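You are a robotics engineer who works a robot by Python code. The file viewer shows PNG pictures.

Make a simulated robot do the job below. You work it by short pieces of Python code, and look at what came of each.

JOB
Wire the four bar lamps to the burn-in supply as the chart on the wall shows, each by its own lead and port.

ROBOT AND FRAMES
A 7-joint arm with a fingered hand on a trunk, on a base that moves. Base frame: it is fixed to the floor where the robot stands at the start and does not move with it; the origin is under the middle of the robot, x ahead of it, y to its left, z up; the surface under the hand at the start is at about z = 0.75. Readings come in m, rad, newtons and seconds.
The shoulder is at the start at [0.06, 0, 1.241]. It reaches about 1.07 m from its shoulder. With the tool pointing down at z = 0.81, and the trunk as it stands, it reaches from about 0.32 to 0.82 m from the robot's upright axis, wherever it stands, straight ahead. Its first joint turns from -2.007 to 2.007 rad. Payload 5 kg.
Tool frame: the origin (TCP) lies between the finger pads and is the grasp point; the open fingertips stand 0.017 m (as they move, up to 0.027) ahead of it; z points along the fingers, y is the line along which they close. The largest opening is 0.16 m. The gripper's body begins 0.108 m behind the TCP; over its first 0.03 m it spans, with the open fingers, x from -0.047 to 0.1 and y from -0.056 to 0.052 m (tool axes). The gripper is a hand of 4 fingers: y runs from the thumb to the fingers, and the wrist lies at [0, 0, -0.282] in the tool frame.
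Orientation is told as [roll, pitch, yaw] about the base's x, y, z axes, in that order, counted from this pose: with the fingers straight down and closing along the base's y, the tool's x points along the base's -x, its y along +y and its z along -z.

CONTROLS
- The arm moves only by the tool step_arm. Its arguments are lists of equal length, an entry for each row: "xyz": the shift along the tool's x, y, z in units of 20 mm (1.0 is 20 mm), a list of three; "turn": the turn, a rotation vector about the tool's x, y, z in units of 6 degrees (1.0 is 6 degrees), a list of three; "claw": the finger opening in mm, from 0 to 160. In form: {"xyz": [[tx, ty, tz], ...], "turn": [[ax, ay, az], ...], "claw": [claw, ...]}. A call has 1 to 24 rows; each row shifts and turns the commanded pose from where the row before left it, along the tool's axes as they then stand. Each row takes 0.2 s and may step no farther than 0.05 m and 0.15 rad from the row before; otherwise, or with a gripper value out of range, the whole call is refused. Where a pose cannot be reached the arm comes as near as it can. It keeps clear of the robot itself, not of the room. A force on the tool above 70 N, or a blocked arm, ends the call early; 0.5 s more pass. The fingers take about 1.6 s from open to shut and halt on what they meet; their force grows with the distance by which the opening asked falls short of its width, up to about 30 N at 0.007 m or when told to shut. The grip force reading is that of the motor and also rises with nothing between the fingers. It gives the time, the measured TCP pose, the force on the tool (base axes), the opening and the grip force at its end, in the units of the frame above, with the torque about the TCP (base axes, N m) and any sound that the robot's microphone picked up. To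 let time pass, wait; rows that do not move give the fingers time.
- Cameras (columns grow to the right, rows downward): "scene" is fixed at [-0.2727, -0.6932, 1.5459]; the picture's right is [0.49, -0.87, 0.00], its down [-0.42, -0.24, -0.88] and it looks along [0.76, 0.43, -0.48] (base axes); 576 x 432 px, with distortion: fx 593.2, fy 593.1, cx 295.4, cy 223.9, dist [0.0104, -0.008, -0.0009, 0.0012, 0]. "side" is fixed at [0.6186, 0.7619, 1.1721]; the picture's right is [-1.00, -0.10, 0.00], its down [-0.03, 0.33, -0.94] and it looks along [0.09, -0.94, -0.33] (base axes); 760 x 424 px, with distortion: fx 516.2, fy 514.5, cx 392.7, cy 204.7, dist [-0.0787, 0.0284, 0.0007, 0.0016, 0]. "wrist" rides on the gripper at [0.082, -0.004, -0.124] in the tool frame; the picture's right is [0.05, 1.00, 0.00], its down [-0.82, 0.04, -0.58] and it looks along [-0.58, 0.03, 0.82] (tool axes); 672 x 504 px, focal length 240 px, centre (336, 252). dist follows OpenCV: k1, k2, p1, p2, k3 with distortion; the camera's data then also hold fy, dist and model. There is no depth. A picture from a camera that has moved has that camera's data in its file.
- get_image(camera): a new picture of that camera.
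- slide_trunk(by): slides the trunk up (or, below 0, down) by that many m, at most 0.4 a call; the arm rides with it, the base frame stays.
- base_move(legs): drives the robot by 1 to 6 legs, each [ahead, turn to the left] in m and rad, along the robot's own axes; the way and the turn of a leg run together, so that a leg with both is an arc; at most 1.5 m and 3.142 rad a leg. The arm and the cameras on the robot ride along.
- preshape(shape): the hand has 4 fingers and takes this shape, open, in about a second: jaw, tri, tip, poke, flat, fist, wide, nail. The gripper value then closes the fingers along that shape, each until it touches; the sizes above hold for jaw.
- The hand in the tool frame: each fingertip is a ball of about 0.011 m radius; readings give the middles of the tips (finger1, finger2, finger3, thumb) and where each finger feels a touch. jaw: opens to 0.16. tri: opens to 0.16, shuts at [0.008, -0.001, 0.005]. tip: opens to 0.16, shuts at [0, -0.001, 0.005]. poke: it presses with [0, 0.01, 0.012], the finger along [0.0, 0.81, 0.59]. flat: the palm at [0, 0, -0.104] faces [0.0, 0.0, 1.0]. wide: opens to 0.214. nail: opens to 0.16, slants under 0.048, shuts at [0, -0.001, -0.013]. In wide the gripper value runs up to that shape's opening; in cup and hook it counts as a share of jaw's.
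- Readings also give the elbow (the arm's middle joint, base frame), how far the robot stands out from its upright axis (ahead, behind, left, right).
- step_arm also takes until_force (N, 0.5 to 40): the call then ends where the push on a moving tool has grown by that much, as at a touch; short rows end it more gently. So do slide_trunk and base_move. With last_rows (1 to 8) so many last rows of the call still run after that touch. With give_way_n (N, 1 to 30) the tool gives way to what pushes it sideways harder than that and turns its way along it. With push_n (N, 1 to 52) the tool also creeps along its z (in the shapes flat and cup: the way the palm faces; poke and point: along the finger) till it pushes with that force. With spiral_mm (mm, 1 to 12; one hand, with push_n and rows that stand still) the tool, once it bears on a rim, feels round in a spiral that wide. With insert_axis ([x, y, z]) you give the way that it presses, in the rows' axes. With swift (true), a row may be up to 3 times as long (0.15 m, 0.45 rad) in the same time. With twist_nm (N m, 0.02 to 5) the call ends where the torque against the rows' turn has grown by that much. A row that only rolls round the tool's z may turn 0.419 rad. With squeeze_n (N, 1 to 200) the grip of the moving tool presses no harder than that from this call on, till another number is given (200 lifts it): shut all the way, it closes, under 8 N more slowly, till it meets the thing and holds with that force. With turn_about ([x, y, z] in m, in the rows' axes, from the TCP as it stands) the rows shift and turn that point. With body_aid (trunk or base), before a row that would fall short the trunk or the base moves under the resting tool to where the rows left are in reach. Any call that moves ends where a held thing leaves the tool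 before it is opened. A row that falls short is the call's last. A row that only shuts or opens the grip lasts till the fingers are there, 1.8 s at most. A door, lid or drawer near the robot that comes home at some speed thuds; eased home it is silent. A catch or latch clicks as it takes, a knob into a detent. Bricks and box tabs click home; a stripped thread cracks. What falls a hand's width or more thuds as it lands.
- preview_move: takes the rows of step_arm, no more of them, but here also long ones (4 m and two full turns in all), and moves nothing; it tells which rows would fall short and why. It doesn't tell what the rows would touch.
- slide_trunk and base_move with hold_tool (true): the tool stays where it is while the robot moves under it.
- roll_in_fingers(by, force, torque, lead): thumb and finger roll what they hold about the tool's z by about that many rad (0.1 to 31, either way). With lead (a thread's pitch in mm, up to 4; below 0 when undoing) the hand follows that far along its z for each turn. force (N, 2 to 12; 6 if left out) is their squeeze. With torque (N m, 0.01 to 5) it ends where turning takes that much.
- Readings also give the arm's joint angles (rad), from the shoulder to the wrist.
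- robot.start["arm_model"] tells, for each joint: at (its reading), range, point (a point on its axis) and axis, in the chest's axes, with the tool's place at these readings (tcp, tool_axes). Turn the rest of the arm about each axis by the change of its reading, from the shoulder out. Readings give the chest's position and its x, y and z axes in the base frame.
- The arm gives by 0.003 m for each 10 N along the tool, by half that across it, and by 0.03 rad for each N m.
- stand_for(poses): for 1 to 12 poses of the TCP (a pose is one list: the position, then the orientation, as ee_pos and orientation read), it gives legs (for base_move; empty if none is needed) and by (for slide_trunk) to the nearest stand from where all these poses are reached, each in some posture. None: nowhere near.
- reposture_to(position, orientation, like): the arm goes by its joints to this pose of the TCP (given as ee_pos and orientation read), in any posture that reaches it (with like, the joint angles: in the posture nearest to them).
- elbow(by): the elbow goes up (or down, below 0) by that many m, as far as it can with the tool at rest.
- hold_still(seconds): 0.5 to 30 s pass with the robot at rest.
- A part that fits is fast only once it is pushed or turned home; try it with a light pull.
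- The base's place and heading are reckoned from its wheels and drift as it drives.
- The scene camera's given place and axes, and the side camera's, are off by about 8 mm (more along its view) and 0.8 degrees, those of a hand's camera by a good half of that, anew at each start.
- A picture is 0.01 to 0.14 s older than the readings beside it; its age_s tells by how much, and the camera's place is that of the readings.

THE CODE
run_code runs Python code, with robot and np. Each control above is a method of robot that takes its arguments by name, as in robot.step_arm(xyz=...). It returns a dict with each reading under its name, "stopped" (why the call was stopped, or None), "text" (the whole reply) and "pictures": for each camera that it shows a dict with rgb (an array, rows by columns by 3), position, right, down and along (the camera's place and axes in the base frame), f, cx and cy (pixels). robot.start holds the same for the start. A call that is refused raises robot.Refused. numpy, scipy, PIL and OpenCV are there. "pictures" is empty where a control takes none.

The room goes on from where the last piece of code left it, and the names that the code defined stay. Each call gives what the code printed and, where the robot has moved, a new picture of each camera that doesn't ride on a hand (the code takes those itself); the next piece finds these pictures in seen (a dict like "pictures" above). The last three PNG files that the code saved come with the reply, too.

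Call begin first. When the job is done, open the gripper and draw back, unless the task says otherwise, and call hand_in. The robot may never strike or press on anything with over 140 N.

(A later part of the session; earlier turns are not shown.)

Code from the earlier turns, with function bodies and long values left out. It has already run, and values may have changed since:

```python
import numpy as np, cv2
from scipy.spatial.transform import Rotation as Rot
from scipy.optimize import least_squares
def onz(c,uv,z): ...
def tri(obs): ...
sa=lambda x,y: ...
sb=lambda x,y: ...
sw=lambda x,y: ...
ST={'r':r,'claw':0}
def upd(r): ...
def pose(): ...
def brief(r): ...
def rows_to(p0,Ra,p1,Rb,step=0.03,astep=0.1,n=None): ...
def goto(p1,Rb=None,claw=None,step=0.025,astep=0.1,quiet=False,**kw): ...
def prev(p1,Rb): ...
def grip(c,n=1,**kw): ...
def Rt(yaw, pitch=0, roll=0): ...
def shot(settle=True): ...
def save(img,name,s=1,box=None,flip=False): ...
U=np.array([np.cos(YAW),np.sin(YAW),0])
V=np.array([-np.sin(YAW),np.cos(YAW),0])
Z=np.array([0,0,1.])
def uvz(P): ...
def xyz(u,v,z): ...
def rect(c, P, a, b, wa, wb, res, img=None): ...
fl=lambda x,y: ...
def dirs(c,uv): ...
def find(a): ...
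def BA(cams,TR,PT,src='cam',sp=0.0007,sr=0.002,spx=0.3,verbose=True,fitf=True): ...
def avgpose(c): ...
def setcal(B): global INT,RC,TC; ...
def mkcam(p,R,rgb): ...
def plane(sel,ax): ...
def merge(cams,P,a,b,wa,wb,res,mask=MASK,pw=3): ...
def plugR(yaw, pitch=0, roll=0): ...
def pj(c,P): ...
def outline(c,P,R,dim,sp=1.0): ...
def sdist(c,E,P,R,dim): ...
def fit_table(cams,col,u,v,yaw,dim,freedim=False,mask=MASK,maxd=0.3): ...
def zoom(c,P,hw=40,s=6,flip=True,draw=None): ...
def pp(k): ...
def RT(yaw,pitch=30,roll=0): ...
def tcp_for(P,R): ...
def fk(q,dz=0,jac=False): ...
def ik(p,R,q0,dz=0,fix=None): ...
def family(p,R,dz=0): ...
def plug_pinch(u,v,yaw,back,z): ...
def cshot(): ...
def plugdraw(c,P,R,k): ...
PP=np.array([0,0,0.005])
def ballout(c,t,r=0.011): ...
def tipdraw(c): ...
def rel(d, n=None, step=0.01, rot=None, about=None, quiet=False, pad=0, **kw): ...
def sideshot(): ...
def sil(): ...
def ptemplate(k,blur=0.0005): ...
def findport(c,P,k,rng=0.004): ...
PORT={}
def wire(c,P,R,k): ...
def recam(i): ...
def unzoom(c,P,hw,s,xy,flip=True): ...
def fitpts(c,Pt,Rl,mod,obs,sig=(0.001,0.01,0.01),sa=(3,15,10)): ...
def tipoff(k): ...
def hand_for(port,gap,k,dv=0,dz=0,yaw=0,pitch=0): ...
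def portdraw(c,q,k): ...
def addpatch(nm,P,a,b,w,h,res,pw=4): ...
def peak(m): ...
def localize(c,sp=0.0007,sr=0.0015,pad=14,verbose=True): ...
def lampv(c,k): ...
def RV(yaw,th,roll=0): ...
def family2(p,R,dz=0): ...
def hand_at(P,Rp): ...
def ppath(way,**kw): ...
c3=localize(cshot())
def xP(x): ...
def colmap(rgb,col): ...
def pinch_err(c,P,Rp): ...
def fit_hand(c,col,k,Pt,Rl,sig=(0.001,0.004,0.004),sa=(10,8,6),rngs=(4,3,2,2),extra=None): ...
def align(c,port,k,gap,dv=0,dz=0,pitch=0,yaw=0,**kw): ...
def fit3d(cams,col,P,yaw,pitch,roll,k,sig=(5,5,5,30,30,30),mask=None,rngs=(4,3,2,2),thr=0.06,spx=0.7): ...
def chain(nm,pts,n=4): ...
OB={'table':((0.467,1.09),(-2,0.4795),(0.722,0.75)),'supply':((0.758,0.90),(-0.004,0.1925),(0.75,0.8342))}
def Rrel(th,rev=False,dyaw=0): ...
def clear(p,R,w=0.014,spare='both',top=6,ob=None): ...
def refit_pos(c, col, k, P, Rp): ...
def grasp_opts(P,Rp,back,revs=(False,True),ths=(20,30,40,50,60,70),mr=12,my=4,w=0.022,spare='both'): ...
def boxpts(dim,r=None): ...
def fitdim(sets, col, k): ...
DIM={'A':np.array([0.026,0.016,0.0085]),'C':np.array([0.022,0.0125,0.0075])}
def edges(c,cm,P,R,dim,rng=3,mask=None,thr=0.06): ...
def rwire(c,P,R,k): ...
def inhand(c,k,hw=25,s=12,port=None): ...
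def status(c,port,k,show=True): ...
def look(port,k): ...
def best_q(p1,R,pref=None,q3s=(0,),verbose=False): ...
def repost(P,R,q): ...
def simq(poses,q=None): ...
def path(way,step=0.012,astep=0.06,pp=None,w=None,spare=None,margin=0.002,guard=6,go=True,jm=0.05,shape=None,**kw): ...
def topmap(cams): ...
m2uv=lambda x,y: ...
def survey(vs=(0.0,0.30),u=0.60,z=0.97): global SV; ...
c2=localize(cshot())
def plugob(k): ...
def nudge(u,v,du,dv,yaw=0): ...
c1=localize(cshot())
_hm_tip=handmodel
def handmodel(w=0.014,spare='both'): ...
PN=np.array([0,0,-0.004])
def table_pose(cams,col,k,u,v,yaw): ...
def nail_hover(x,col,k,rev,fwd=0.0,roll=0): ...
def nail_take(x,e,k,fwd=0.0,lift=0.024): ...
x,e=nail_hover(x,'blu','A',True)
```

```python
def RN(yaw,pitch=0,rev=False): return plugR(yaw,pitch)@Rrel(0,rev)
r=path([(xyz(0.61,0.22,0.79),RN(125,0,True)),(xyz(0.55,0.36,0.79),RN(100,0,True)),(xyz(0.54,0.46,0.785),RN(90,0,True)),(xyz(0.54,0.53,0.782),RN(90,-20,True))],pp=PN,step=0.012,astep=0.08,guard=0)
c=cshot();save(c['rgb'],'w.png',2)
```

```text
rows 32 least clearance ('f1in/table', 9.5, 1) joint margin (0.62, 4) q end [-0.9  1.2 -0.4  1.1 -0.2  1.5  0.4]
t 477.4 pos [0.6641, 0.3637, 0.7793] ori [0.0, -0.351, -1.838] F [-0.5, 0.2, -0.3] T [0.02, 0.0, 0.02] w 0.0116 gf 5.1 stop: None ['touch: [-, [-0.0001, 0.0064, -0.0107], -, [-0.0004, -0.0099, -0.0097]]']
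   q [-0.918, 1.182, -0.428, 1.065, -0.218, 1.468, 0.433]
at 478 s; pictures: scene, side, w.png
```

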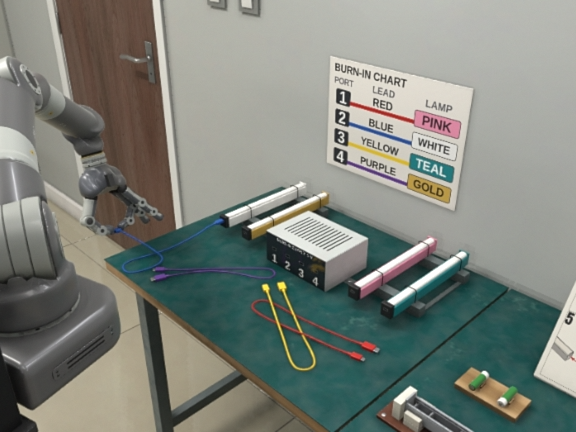

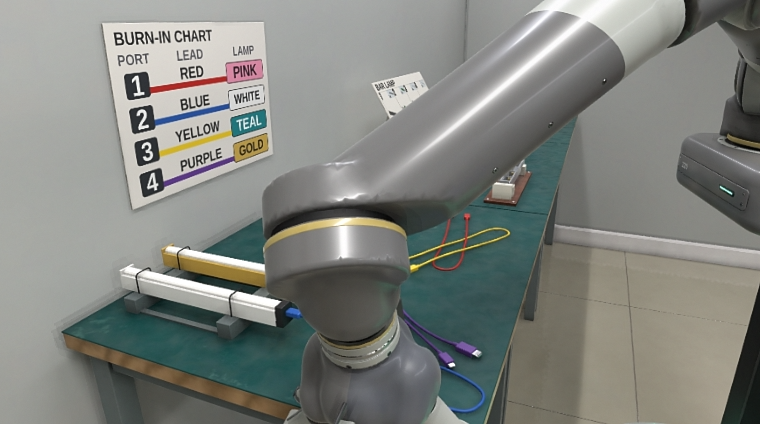

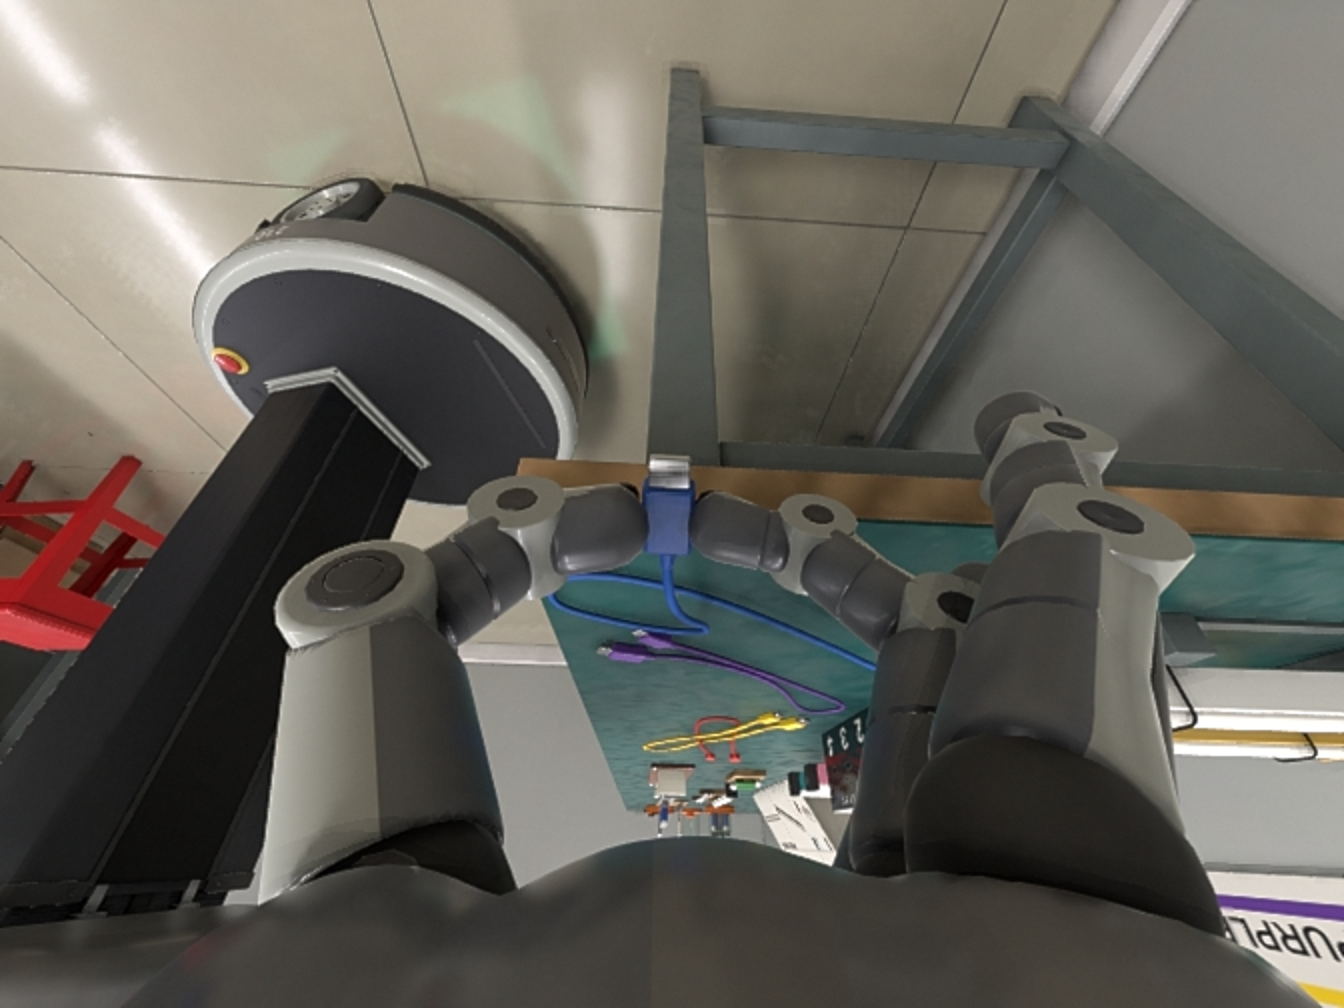

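```python
r=path([(xyz(0.542,0.532,0.765),RN(90,-25,True)),(xyz(0.542,0.530,0.742),RN(90,-28,True))],pp=PN,step=0.008,guard=4)
r=grip(24,n=5,squeeze_n=200);r=upd(robot.hold_still(seconds=2));brief(r)
c=cshot();save(c['rgb'],'w.png',2)
```

```text
rows 6 least clearance ('f3in/table', 8.8, 6) joint margin (0.76, 4) q end [-0.9  1.4 -0.5  0.8 -0.3  1.7  0.4]
t 480.2 pos [0.6623, 0.3633, 0.7341] ori [0.003, -0.483, -1.843] F [0.1, -0.5, 0.0] T [-0.04, -0.03, 0.05] w 0.0117 gf 5.2 stop: None ['touch: [-, [0.0002, 0.0067, -0.0111], -, [-0.0002, -0.0092, -0.01]]']
   q [-0.911, 1.37, -0.45, 0.833, -0.319, 1.669, 0.415]
t 484.3 pos [0.6622, 0.3635, 0.734] ori [0.003, -0.483, -1.843] F [0.9, -0.6, 0.5] T [-0.03, 0.03, 0.02] w 0.0239 gf 0.1 stop: None ['mean force: [-0.06, -0.14, -0.06]']
at 485 s; pictures: scene, side, w.png
```

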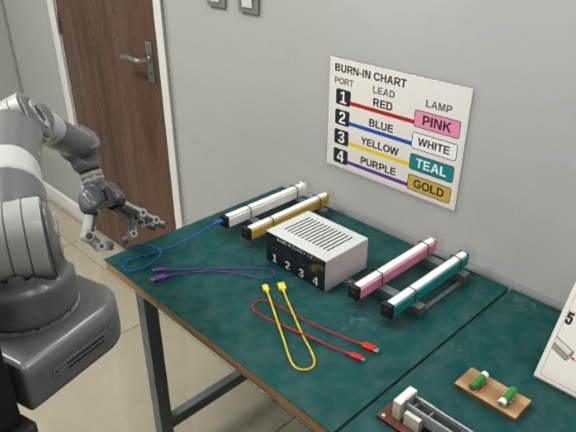

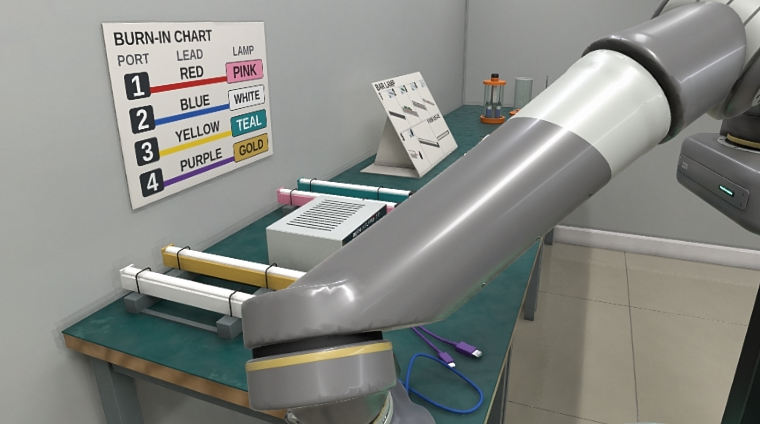

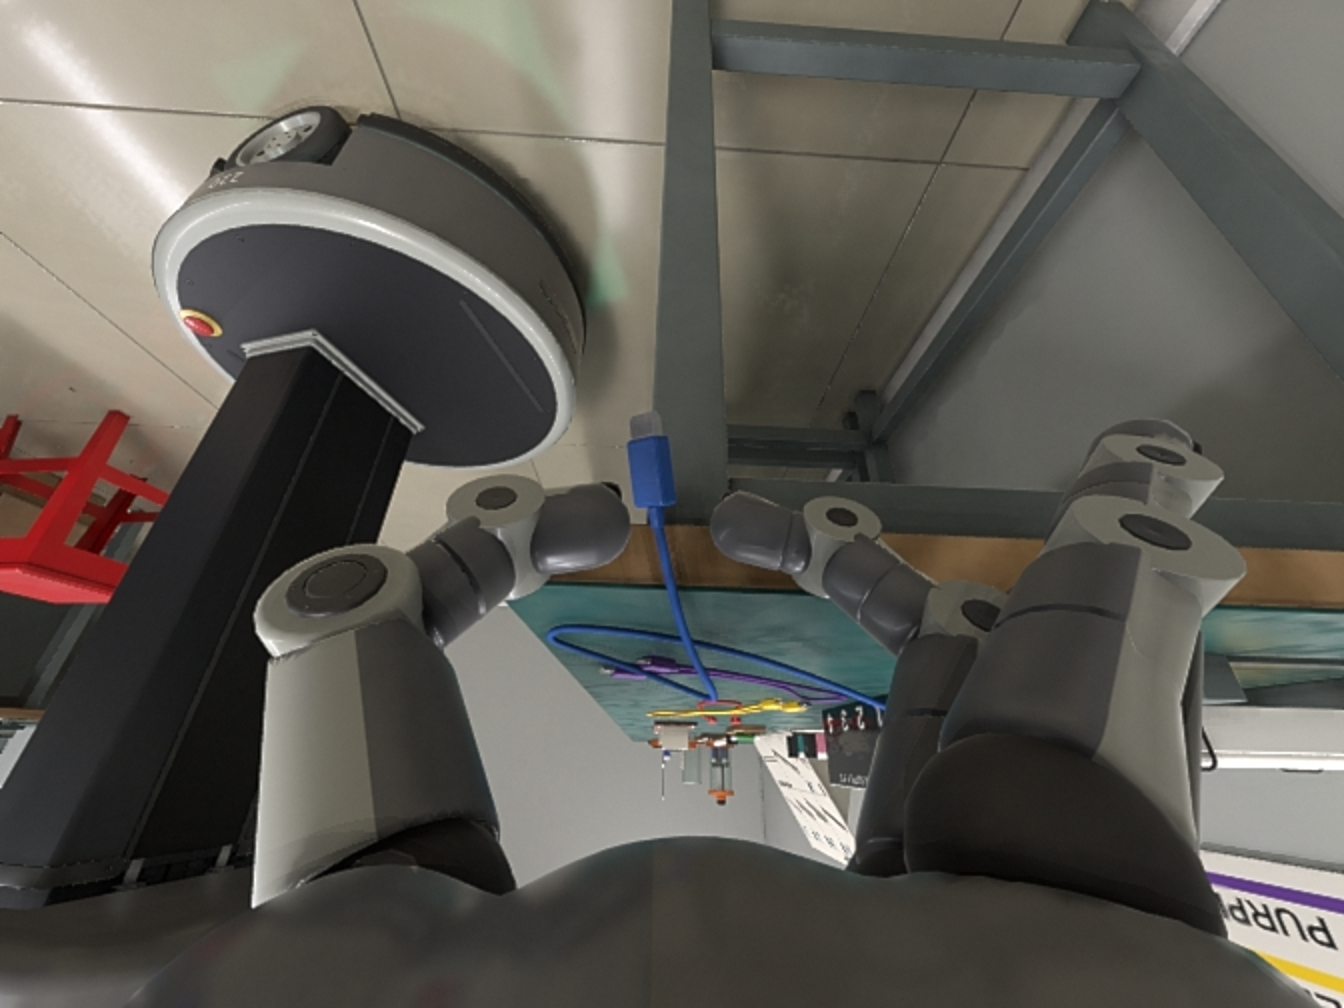

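```python
import inspect,time
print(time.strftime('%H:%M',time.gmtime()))
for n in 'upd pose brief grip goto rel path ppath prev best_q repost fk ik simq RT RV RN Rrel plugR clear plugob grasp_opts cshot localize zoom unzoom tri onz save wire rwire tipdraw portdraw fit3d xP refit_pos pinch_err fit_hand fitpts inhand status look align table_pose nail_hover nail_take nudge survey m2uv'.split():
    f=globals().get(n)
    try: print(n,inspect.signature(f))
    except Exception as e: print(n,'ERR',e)
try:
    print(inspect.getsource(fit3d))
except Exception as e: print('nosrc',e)
c=cshot()
print(type(c),[k for k in vars(c)])
save(c.rgb if hasattr(c,'rgb') else c.img,'w.png',1.5)
```

```text
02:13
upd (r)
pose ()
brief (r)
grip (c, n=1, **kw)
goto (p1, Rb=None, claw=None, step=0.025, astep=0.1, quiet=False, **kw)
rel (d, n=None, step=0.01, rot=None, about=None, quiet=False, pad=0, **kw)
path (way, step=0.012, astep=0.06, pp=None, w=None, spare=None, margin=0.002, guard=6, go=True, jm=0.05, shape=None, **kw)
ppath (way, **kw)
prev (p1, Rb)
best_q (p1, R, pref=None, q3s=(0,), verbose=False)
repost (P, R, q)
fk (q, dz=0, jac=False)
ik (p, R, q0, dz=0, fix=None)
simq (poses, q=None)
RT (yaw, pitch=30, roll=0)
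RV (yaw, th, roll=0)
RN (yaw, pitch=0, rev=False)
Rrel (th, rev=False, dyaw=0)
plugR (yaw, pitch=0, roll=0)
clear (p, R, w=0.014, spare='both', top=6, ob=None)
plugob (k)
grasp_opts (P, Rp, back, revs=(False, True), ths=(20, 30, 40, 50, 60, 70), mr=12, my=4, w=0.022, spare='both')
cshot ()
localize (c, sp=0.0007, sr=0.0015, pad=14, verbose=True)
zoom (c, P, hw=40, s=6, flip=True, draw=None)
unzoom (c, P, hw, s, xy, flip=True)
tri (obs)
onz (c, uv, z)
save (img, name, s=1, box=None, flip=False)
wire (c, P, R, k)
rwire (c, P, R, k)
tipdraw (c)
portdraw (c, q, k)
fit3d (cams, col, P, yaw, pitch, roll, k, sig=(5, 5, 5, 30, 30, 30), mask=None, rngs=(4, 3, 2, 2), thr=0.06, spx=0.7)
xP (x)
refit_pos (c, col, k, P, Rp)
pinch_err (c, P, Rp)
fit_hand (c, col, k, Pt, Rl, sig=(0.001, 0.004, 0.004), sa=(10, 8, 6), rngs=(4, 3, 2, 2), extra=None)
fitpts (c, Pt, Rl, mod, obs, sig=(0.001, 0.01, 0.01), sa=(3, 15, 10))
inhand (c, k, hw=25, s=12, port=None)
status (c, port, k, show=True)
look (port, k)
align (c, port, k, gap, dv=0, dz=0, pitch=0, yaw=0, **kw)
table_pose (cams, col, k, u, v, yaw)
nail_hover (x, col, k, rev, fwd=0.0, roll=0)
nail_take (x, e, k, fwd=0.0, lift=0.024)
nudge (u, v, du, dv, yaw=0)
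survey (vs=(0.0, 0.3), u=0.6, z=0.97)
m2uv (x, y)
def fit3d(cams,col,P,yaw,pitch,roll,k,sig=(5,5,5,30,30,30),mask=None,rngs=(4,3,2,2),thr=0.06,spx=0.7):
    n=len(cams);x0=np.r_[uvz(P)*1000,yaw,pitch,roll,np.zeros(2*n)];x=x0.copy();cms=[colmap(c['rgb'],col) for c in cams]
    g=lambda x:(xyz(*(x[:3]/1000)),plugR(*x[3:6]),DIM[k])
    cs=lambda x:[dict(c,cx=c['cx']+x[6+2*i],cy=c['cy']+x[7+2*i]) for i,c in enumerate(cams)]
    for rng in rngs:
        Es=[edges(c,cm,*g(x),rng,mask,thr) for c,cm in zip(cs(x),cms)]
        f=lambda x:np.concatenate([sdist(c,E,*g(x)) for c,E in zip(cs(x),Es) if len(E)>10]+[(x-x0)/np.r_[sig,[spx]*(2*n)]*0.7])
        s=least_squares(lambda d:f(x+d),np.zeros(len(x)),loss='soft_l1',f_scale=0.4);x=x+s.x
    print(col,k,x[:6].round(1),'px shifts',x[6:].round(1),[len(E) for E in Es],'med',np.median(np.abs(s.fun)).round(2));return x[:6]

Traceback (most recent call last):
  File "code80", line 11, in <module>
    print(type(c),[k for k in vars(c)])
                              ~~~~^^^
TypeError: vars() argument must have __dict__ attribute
at 485 s; pictures: scene, side
```

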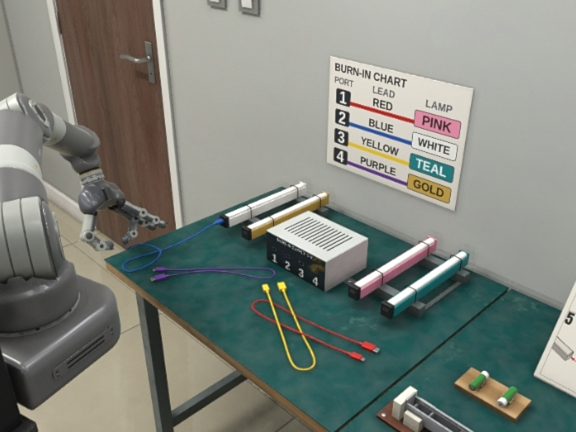

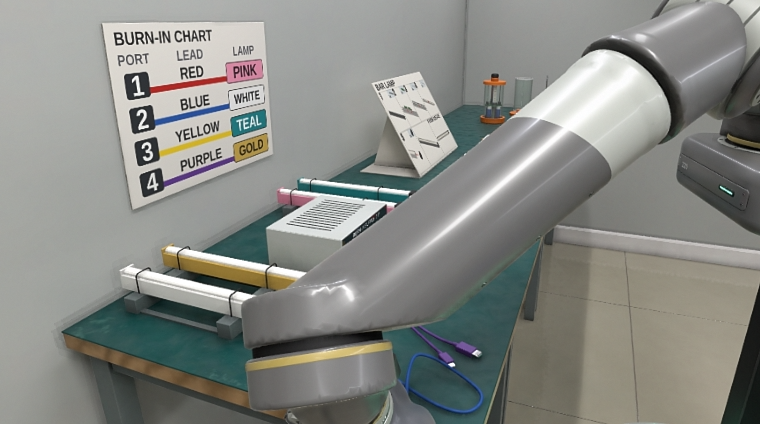

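```python
print(OB)
print(c.keys())
save(c['rgb'],'w.png',1.5)
```

```text
{'table': ((0.467, 1.09), (-2, 0.4795), (0.722, 0.75)), 'supply': ((0.758, 0.9), (-0.004, 0.1925), (0.75, 0.8342)), 'white': ((0.758, 1.03), (np.float64(0.35129460274010677), np.float64(0.3772946027401068)), (0.778, 0.808)), 'gold': ((0.758, 1.03), (np.float64(0.26138318613605777), np.float64(0.2873831861360578)), (0.778, 0.808)), 'pink': ((0.758, 1.03), (np.float64(-0.09842418421800879), np.float64(-0.0724241842180088)), (0.778, 0.808)), 'teal': ((0.758, 1.03), (np.float64(-0.18831192481604486), np.float64(-0.16231192481604484)), (0.778, 0.808)), 'white_plug': ((np.float64(0.736), 0.758), (np.float64(0.3580446027401068), np.float64(0.37054460274010675)), (np.float64(0.79165), np.float64(0.79915))), 'white_boot': ((np.float64(0.727), 0.758), (np.float64(0.3612946027401068), np.float64(0.3672946027401068)), (0.7924, 0.7984))}
dict_keys(['rgb', 'position', 'right', 'down', 'along', 'f', 'cx', 'cy', 'tcp', 'R', 'tips', 'id'])
at 485 s; pictures: w.png
```

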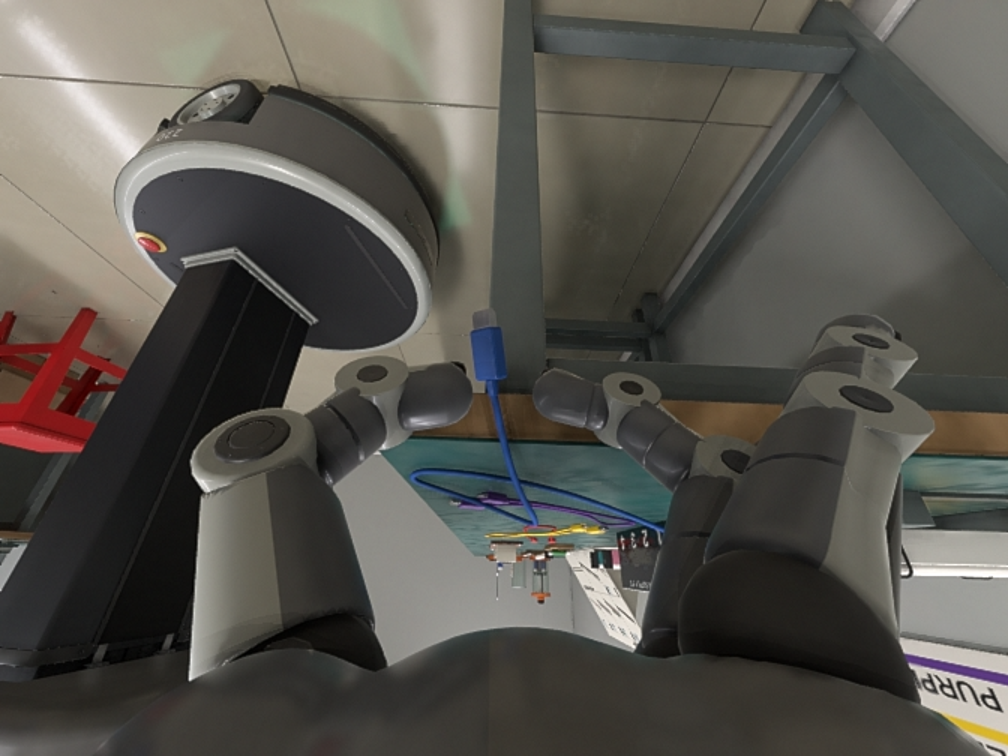

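```python
c0=c
def fitR(cams,col,P,Rp,k,sig=(5,5,5,20,20,20),mask=None,rngs=(4,3,2,2),thr=0.06,spx=0.7):
    n=len(cams);x=np.zeros(6+2*n);cms=[colmap(c['rgb'],col) for c in cams]
    g=lambda x:(P+xyz(*(x[:3]/1000)),Rp@Rot.from_rotvec(x[3:6],degrees=True).as_matrix(),DIM[k])
    cs=lambda x:[dict(c,cx=c['cx']+x[6+2*i],cy=c['cy']+x[7+2*i]) for i,c in enumerate(cams)]
    for rng in rngs:
        Es=[edges(c,cm,*g(x),rng,mask,thr) for c,cm in zip(cs(x),cms)]
        f=lambda x:np.concatenate([sdist(c,E,*g(x)) for c,E in zip(cs(x),Es) if len(E)>10]+[x/np.r_[sig,[spx]*(2*n)]*0.7])
        s=least_squares(lambda d:f(x+d),np.zeros(len(x)),loss='soft_l1',f_scale=0.4);x=x+s.x
    P1,R1,_=g(x)
    print(col,k,'d',x[:6].round(1),'px',x[6:].round(1),[len(E) for E in Es],'med',np.median(np.abs(s.fun)).round(2),'uvz',(uvz(P1)*1000).round(1),'axes x',uvz(R1[:,0]).round(2),'z',uvz(R1[:,2]).round(2));return P1,R1
p,R=pose();print(uvz(p),ST['r']['shape'])
path([(p+R@PP+V*0.03+Z*0.015,R)],guard=4)
upd(robot.preshape(shape='tip'));grip(60,squeeze_n=200)
c1=cshot()
p,R=pose();Pq=p+R@PP
path([(Pq+U*0.05,R)],guard=4,step=0.025);c2=cshot()
path([(Pq-U*0.04,R)],guard=4,step=0.025);c3=cshot()
save(np.hstack([c1['rgb'],c2['rgb'],c3['rgb']]),'a.png',1)
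```

```text
[0.5401 0.5282 0.734 ] nail
rows 3 least clearance ('f3open/table', 31.1, 1) joint margin (0.54, 4) q end [-0.9  1.5 -0.5  0.6 -0.4  1.9  0.3]
t 487.1 pos [0.6699, 0.3919, 0.7527] ori [0.005, -0.481, -1.845] F [-0.4, 0.3, 0.3] T [-0.01, -0.01, 0.03] w 0.0239 gf 0.1 stop: None []
   q [-0.887, 1.45, -0.466, 0.599, -0.389, 1.866, 0.353]
rows 2 least clearance ('f3open/table', 54.3, 1) joint margin (-1, 'unreachable') q end [-0.8  1.6 -0.5  0.4 -0.5  2.   0.3]
Traceback (most recent call last):
  File "code83", line 17, in <module>
    path([(Pq+U*0.05,R)],guard=4,step=0.025);c2=cshot()
    ~~~~^^^^^^^^^^^^^^^^^^^^^^^^^^^^^^^^^^^^
  File "code71", line 44, in path
    if m[0]<jm: raise RuntimeError('joint limit')
                ^^^^^^^^^^^^^^^^^^^^^^^^^^^^^^^^^
RuntimeError: joint limit
at 491 s; pictures: scene, side
```

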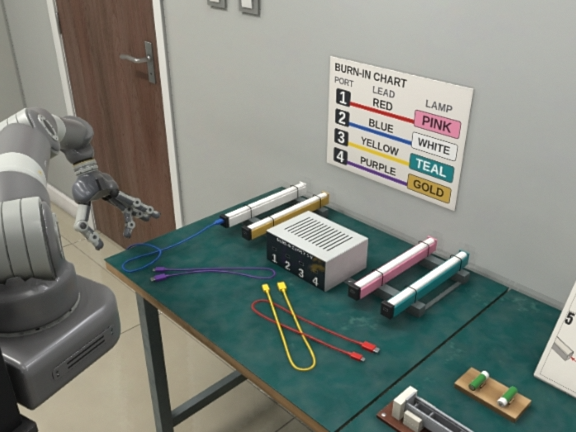

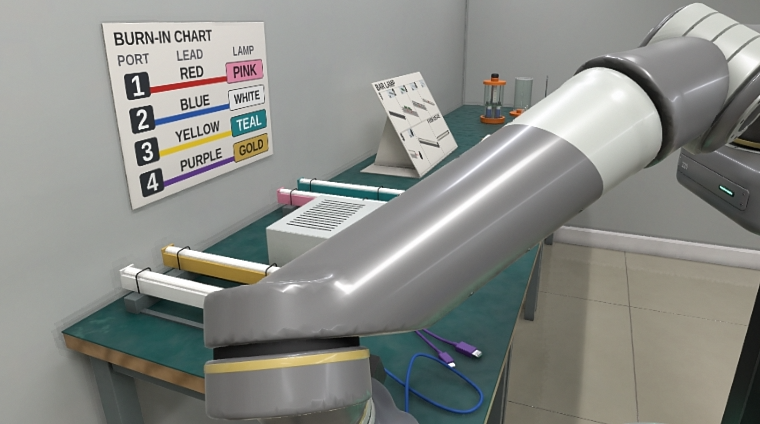

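```python
path([(Pq-U*0.06,R)],guard=4,step=0.025);c3=cshot()
path([(Pq-U*0.03-V*0.02-Z*0.015,R)],guard=4,step=0.025);c2=cshot()
Pg=xyz(0.535,0.51,0.71)
save(np.hstack([zoom(c_,Pg,60,4,flip=True) for c_ in (c0,c1,c2,c3)]),'a.png',1)
```

```text
rows 3 least clearance ('f3open/table', 54.3, 1) joint margin (0.68, 4) q end [-1.   1.3 -0.4  0.9 -0.3  1.7  0.5]
t 493.9 pos [0.6119, 0.4068, 0.7523] ori [0.004, -0.481, -1.843] F [-0.5, -0.3, 0.1] T [-0.02, 0.03, 0.01] w 0.0605 gf 0.1 stop: None []
   q [-1.009, 1.319, -0.438, 0.887, -0.316, 1.689, 0.48]
rows 2 least clearance ('f3open/table', 29.9, 2) joint margin (0.85, 4) q end [-1.   1.3 -0.4  0.9 -0.3  1.6  0.5]
t 496.4 pos [0.6367, 0.3822, 0.7356] ori [0.004, -0.481, -1.843] F [-0.3, 0.7, 1.0] T [-0.04, 0.01, 0.01] w 0.0605 gf 0.1 stop: None []
   q [-0.958, 1.349, -0.438, 0.874, -0.311, 1.655, 0.457]
at 497 s; pictures: scene, side, a.png
```

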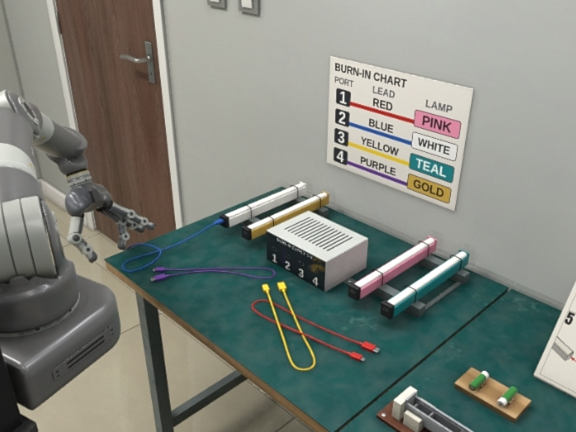

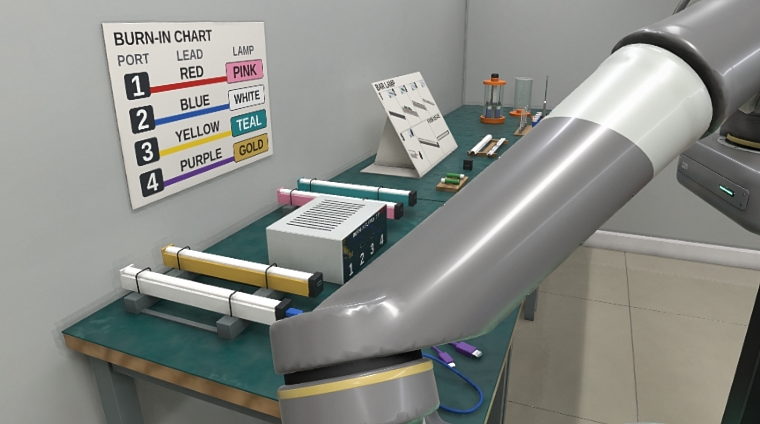

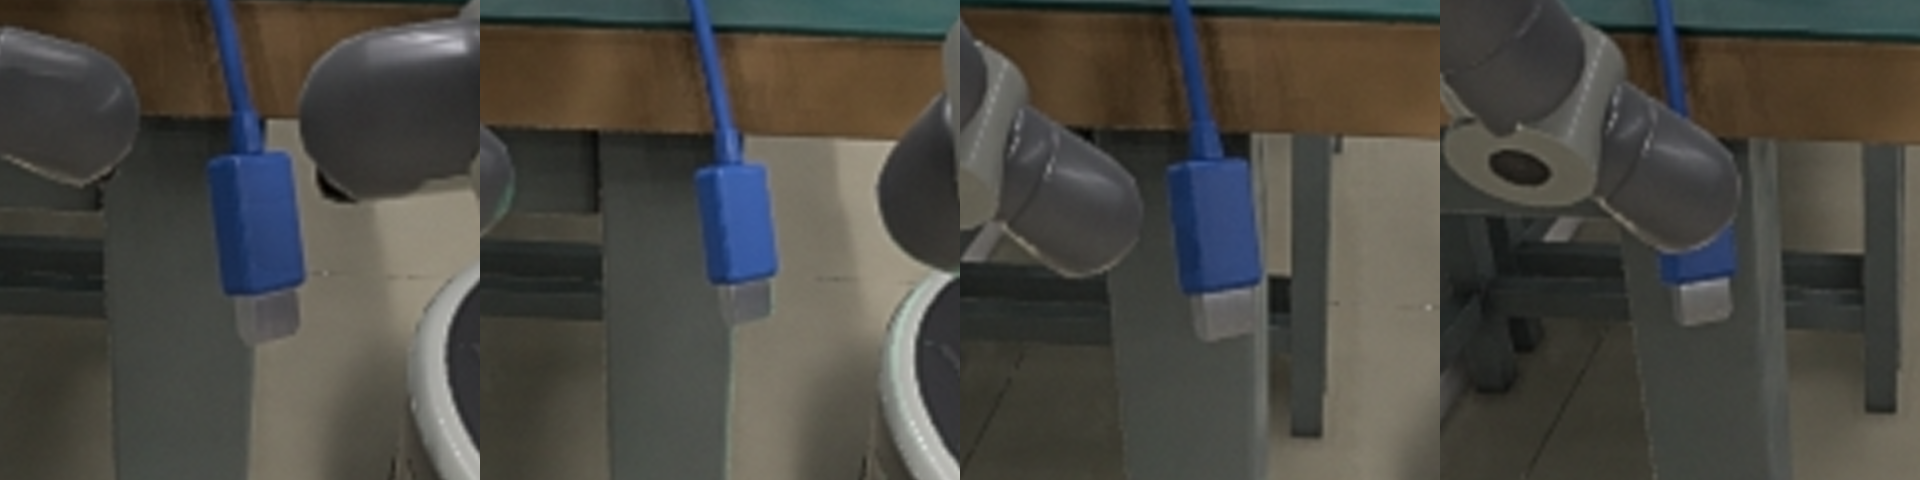

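```python
def hangR(az): # nose down, top face normal at azimuth az (deg from U toward V)
    z=U*np.cos(np.radians(az))+V*np.sin(np.radians(az));x=-Z;return np.c_[x,np.cross(z,x),z]
obs=[(c_,unzoom(c_,Pg,60,4,xy)) for c_,xy in ((c0,(256,223)),(c1,(736-480,223)),(c2,(1213-960,226)))]
P,res=tri(obs);print(uvz(P),res)
P,Rp=fitR([c0,c1,c2],'blu',P,hangR(120),'A',rngs=(5,3,2,2))
save(np.hstack([zoom(c_,P,40,6,flip=True,draw=rwire(c_,P,Rp,'A')) for c_ in (c0,c1,c2,c3)]),'a.png',1)
G=grasp_opts(P,Rp,0.007,ths=(40,50,55,60,70))
```

```text
[0.5319 0.5114 0.7148] [array([-0.3,  0. ]), array([ 0.4, -0.6]), array([-0.1,  0.7])]
blu A d [  0.2  -4.6  -2.6  25.1 -26.5   2. ] px [-0.   0.  -0.7  0.6  0.2 -0.4] [164, 139, 154] med 0.19 uvz [532.2 506.8 712.2] axes x [-0.16  0.41 -0.9 ] z [-0.04  0.9   0.42]
rev False th 40 ('f1in/table', 4.9) dr 0.0 dy 0 wrist r 0.76 [0.55 0.63 0.98]
rev False th 50 ('f1in/table', 5.0) dr 4.0 dy 0 wrist r 0.74 [0.57 0.58 0.99]
rev False th 55 ('f1in/table', 6.0) dr 8.0 dy 0 wrist r 0.73 [0.59 0.56 1.  ]
rev False th 60 ('f1in/table', 5.6) dr 8.0 dy 0 wrist r 0.72 [0.59 0.53 1.  ]
rev False th 70 ('f1in/table', 3.3) dr 8.0 dy 0 wrist r 0.68 [0.59 0.48 1.  ]
rev True th 40 ('thumb/table', 6.8) dr -8.0 dy 0 wrist r 0.74 [0.52 0.62 0.98]
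rev True th 50 ('thumb/table', 6.7) dr -8.0 dy 0 wrist r 0.71 [0.54 0.58 1.  ]
rev True th 55 ('thumb/table', 5.5) dr -8.0 dy 0 wrist r 0.70 [0.54 0.55 1.  ]
rev True th 60 ('thumb/table', 3.4) dr -8.0 dy 0 wrist r 0.68 [0.55 0.53 1.  ]
rev True th 70 ('thumb/table', -1.5) dr -8.0 dy 4 wrist r 0.67 [0.58 0.48 1.  ]
at 497 s; pictures: a.png
```

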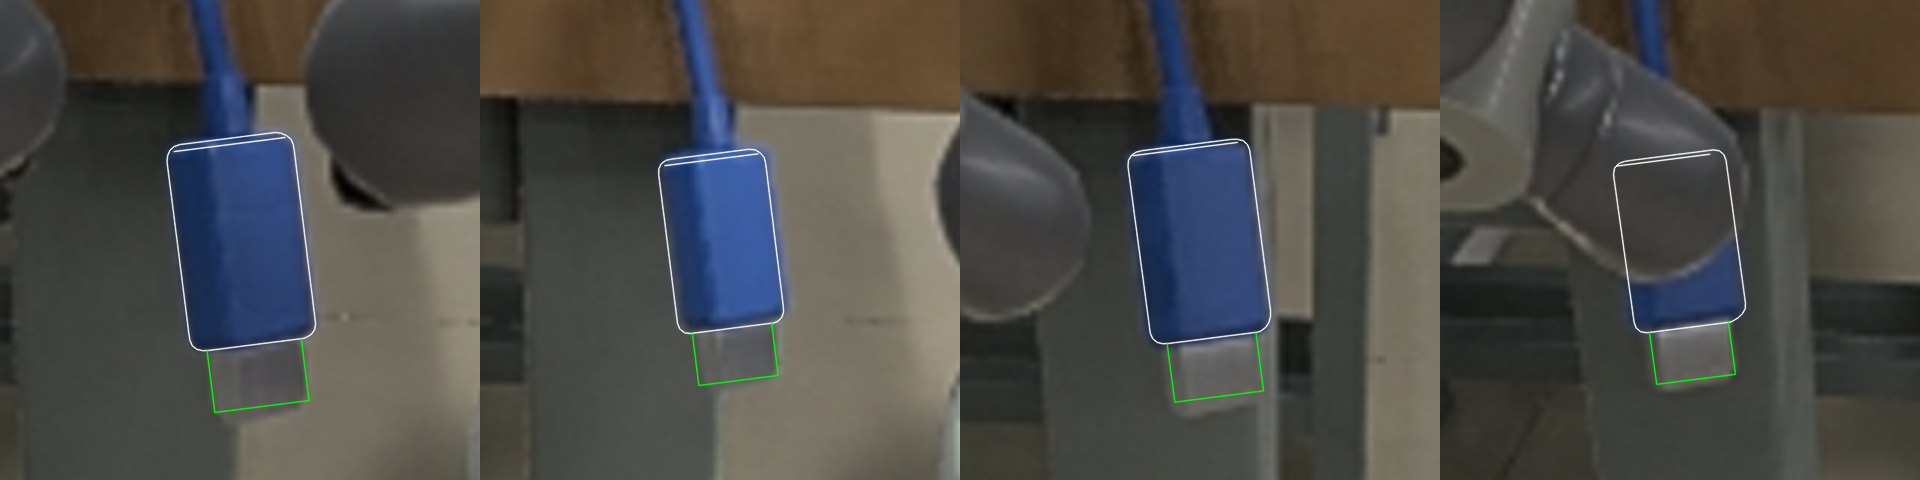

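```python
def fitR(cams,col,P,Rp,k,sig=(5,5,5,20,20,20),mask=None,rngs=(4,3,2,2),thr=0.06,spx=0.7,lines=(),pts=()):
    # lines: (cam index, model point a, model point b, pixel); pts: (cam index, model point, pixel)
    n=len(cams);x=np.zeros(6+2*n);cms=[colmap(c['rgb'],col) for c in cams]
    g=lambda x:(P+xyz(*(x[:3]/1000)),Rp@Rot.from_rotvec(x[3:6],degrees=True).as_matrix(),DIM[k])
    cs=lambda x:[dict(c,cx=c['cx']+x[6+2*i],cy=c['cy']+x[7+2*i]) for i,c in enumerate(cams)]
    def ex(x):
        P1,R1,_=g(x);C=cs(x);o=[]
        for i,a,b,uv in lines:
            qa,qb=pj(C[i],P1+np.array([a,b])@R1.T);d=(qb-qa)/np.linalg.norm(qb-qa);o+=[(uv-qa)@np.array([-d[1],d[0]])]*12
        for i,a,uv in pts: o+=list(pj(C[i],P1+R1@np.array(a))[0]-uv)*10
        return np.array(o)
    for rng in rngs:
        Es=[edges(c,cm,*g(x),rng,mask,thr) for c,cm in zip(cs(x),cms)]
        f=lambda x:np.concatenate([sdist(c,E,*g(x)) for c,E in zip(cs(x),Es) if len(E)>10]+[x/np.r_[sig,[spx]*(2*n)]*0.7,ex(x)])
        s=least_squares(lambda d:f(x+d),np.zeros(len(x)),loss='soft_l1',f_scale=0.4);x=x+s.x
    P1,R1,_=g(x)
    print(col,k,'d',x[:6].round(1),'px',x[6:].round(1),[len(E) for E in Es],'med',np.median(np.abs(s.fun)).round(2),'uvz',(uvz(P1)*1000).round(1),'axes x',uvz(R1[:,0]).round(2),'z',uvz(R1[:,2]).round(2));return P1,R1
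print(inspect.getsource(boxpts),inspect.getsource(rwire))
def edgeln(k,sy,sz=1):
    L,W,H=DIM[k];return np.array([-L/2,sy*(W/2-0.0004),sz*(H/2-0.0004)]),np.array([L/2,sy*(W/2-0.0004),sz*(H/2-0.0004)])
def fullwire(c,P,Rp,k):
    o=rwire(c,P,Rp,k)
    for sy in(1,-1):
        o.append((pj(c,P+np.array(edgeln(k,sy))@Rp.T),(255,128,0),False))
    return o
Pz=P.copy();cams=[c0,c1,c2]
L=[(i,*edgeln('A',-1),unzoom(cams[i],Pz,40,6,xy)) for i,xy in ((0,(213,150)),(0,(232,345)),(1,(214,165)),(1,(234,328)),(2,(203,155)),(2,(222,340)))]
P,Rp=fitR(cams,'blu',Pz,hangR(135),'A',rngs=(5,3,2,2),lines=L)
save(np.hstack([zoom(c_,P,40,6,flip=True,draw=fullwire(c_,P,Rp,'A')) for c_ in (c0,c1,c2,c3)]),'a.png',1)
G=grasp_opts(P,Rp,0.007,ths=(40,50,55,60,70))
```

```text
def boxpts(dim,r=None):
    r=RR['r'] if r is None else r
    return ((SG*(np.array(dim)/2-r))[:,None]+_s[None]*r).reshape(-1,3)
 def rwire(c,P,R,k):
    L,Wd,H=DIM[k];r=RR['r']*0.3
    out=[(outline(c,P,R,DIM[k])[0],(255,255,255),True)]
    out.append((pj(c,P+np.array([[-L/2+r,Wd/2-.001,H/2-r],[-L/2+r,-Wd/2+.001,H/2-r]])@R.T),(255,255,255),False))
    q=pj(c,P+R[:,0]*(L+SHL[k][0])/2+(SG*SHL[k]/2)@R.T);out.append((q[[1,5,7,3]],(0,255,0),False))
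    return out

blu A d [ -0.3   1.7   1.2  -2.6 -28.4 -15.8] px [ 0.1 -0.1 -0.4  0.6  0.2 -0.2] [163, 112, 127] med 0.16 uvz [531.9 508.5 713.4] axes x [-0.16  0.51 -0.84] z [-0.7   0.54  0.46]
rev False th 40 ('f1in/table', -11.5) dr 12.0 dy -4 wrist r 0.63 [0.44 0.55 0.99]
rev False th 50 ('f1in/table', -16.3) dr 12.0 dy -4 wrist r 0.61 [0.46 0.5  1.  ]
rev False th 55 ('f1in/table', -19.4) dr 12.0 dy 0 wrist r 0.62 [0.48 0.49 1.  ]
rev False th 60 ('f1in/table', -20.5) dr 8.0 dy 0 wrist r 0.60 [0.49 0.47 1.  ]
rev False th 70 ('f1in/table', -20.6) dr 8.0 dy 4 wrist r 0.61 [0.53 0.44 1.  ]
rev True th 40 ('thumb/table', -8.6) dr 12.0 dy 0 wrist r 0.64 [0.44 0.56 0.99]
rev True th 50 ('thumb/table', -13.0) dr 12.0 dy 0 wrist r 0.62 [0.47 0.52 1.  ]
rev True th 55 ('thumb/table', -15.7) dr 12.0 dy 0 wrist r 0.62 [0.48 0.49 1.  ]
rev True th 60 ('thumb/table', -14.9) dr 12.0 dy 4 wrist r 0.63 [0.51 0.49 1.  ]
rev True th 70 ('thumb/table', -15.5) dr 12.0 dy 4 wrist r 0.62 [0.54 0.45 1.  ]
at 497 s; pictures: a.png
```

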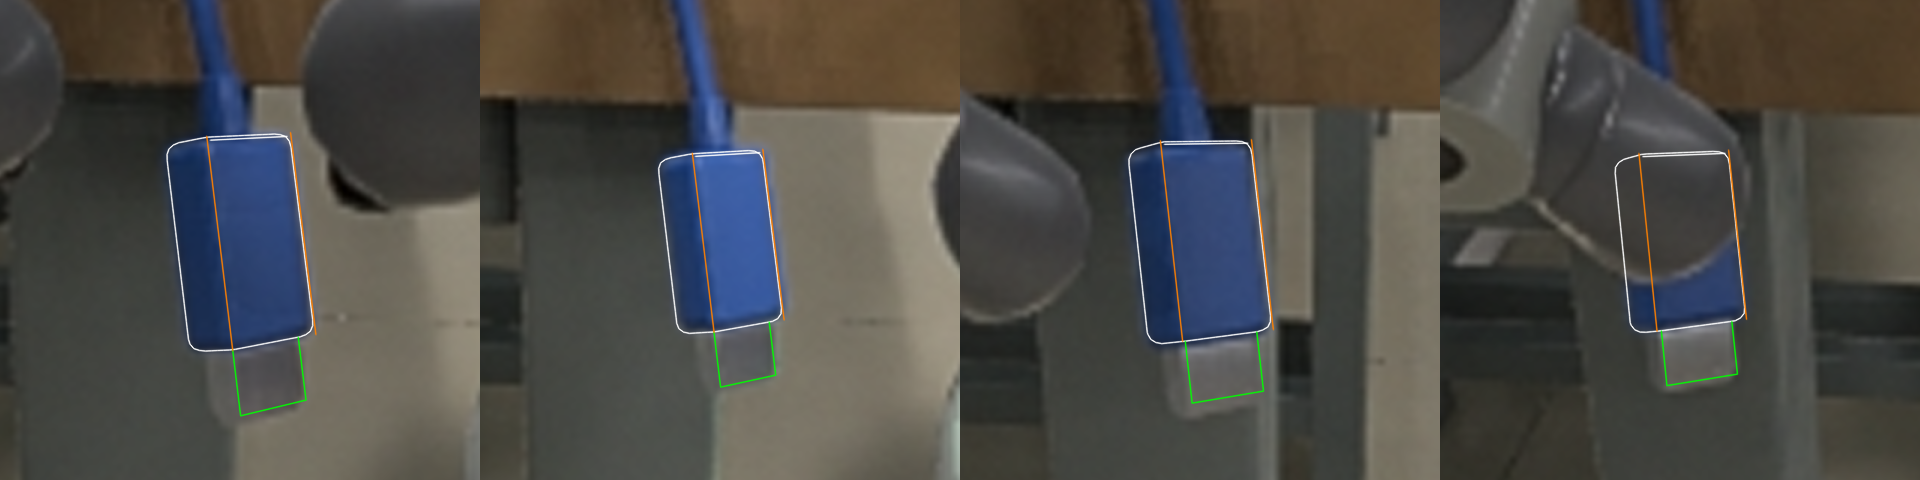

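```python
G=grasp_opts(P,Rp,0.007,ths=(0,10,20,30),mr=12)
def portclear(port,k,th,rev,back,w=None,top=3):
    Rp_=plugR(0);R=Rp_@Rrel(th,rev);Pc=PORT[port]-U*(DIM[k][0]/2+back)
    return clear(Pc-R@PP,R,DIM[k][1] if w is None else w,'both',top)
for rev in (False,True):
    for th in (0,10,20,30,40,55,70): print(rev,th,portclear('p2','A',th,rev,0.007))
save(np.hstack([c1['rgb'][::-1,::-1],c3['rgb'][::-1,::-1]]),'a.png',1.4)
```

```text
rev False th 0 ('f1in/table', -1.7) dr 12.0 dy -4 wrist r 0.73 [0.38 0.69 0.87]
rev False th 10 ('f1in/table', -4.2) dr 12.0 dy -4 wrist r 0.71 [0.39 0.66 0.91]
rev False th 20 ('f1in/table', -5.8) dr 12.0 dy -4 wrist r 0.68 [0.4  0.63 0.94]
rev False th 30 ('f1in/table', -8.3) dr 12.0 dy -4 wrist r 0.66 [0.42 0.59 0.97]
rev True th 0 ('thumb/table', 3.6) dr 12.0 dy -4 wrist r 0.73 [0.38 0.69 0.87]
rev True th 10 ('thumb/table', 3.4) dr 12.0 dy -4 wrist r 0.71 [0.39 0.66 0.91]
rev True th 20 ('thumb/table', 2.1) dr 12.0 dy -4 wrist r 0.68 [0.4  0.63 0.94]
rev True th 30 ('thumb/table', -4.1) dr 12.0 dy 0 wrist r 0.67 [0.42 0.6  0.97]
False 0 [('f3in/supply', -8.0), ('thumb/supply', 4.6), ('f2/supply', 7.3)]
False 10 [('f3in/supply', -5.1), ('thumb/supply', 7.6), ('f2/supply', 9.2)]
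False 20 [('f3in/supply', -2.3), ('thumb/supply', 7.8), ('tnail/supply', 8.2)]
False 30 [('f3in/supply', 0.1), ('tnail/supply', 6.6), ('fnail/supply', 7.9)]
False 40 [('f3in/supply', 3.6), ('tnail/supply', 5.3), ('fnail/supply', 6.7)]
False 55 [('tnail/supply', 4.2), ('fnail/supply', 5.6), ('f3in/supply', 7.5)]
False 70 [('cam/table', -15.1), ('tnail/supply', 4.0), ('fnail/supply', 5.3)]
True 0 [('f1in/supply', -22.5), ('f1open/supply', -18.3), ('thumb/supply', 4.6)]
True 10 [('f1in/supply', -20.9), ('f1open/supply', -16.1), ('thumb/supply', 7.6)]
True 20 [('f1in/supply', -19.4), ('f1open/supply', -11.1), ('thumb/supply', 7.8)]
True 30 [('f1in/supply', -17.0), ('f1open/supply', -6.9), ('tnail/supply', 6.6)]
True 40 [('f1in/supply', -14.3), ('f1open/supply', -1.4), ('tnail/supply', 5.3)]
True 55 [('f1in/supply', -9.3), ('tnail/supply', 4.2), ('fnail/supply', 5.6)]
True 70 [('f1in/supply', -2.4), ('tnail/supply', 4.0), ('fnail/supply', 5.3)]
at 497 s; pictures: a.png
```

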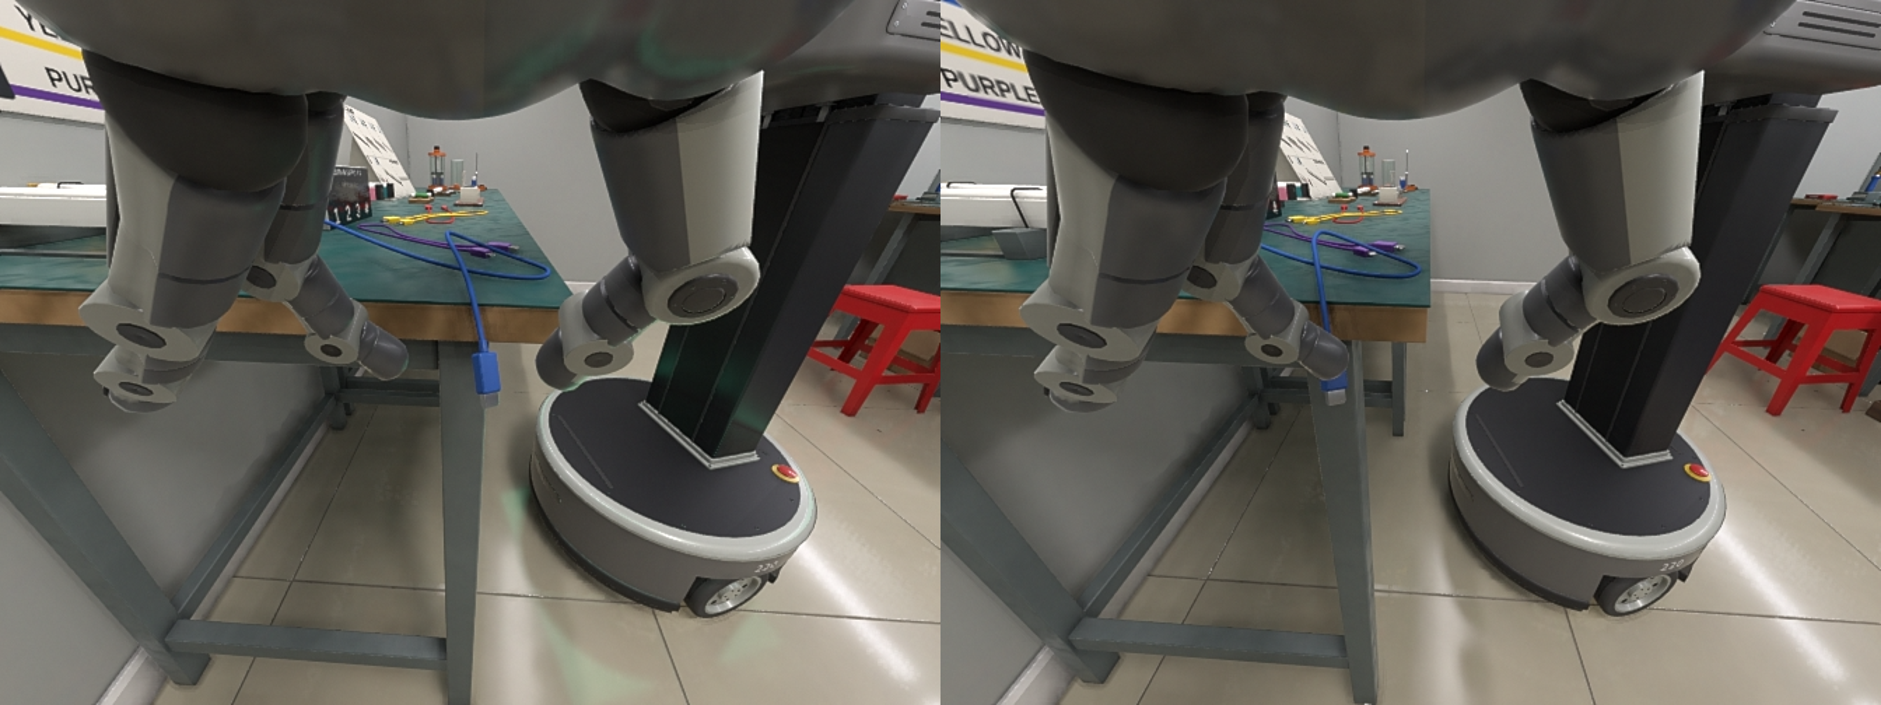

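```python
uf=lambda x,y:np.array([671-x/1.4,503-y/1.4])
for a,b in (((470,697),(1355-941,697)),((440,345),(1308-941,345))):
    Q,res=tri([(c1,uf(*a)),(c3,uf(*b))]);print(uvz(Q).round(3),res)
for th in (20,30,40,50):
    for dr in (0,10,16,22):
        R=Rp@Rot.from_euler('xz',[dr,0],degrees=True).as_matrix()@Rrel(th,False);p1=P-Rp[:,0]*0.007-R@PP
        print(th,dr,clear(p1,R,0.024,'both',4))
```

```text
[0.532 0.546 0.331] [array([-0. , -1.2]), array([-0.1,  1.2])]
[0.569 0.449 0.701] [array([-0. , -0.7]), array([0. , 0.7])]
20 0 [('f1in/table', -17.5), ('f2/table', -9.4), ('f1open/table', 5.8), ('fnail/table', 13.5)]
20 10 [('f1in/table', -10.5), ('f2/table', -3.5), ('fnail/table', 12.5), ('f1open/table', 13.5)]
20 16 [('f1in/table', -5.4), ('f2/table', 0.5), ('fnail/table', 11.9), ('f1open/table', 17.5)]
20 22 [('f1in/table', -1.2), ('f2/table', 4.7), ('fnail/table', 11.5), ('f1open/table', 21.1)]
30 0 [('f1in/table', -19.7), ('f2/table', -12.9), ('f1open/table', -0.4), ('f3in/table', 13.4)]
30 10 [('f1in/table', -13.0), ('f2/table', -5.8), ('f1open/table', 8.4), ('fnail/table', 14.8)]
30 16 [('f1in/table', -7.4), ('f2/table', -1.8), ('f1open/table', 13.2), ('fnail/table', 14.3)]
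30 22 [('f1in/table', -4.3), ('f2/table', 2.2), ('fnail/table', 13.8), ('f1open/table', 17.5)]
40 0 [('f1in/table', -21.3), ('f2/table', -17.4), ('f1open/table', -7.6), ('f3in/table', 11.2)]
40 10 [('f1in/table', -15.6), ('f2/table', -9.2), ('f1open/table', 2.6), ('f3in/table', 14.8)]
40 16 [('f1in/table', -10.9), ('f2/table', -4.4), ('f1open/table', 8.6), ('fnail/table', 16.5)]
40 22 [('f1in/table', -7.2), ('f2/table', -0.5), ('f1open/table', 13.4), ('fnail/table', 16.1)]
50 0 [('f1in/table', -21.3), ('f2/table', -20.6), ('f1open/table', -14.9), ('f3in/table', 9.0)]
50 10 [('f1in/table', -19.4), ('f2/table', -13.4), ('f1open/table', -4.1), ('f3in/table', 12.3)]
50 16 [('f1in/table', -14.2), ('f2/table', -8.9), ('f1open/table', 2.7), ('f3in/table', 15.9)]
50 22 [('f1in/table', -9.9), ('f2/table', -4.2), ('f1open/table', 8.9), ('fnail/table', 18.2)]
at 497 s; pictures: none, as the robot has not moved
```

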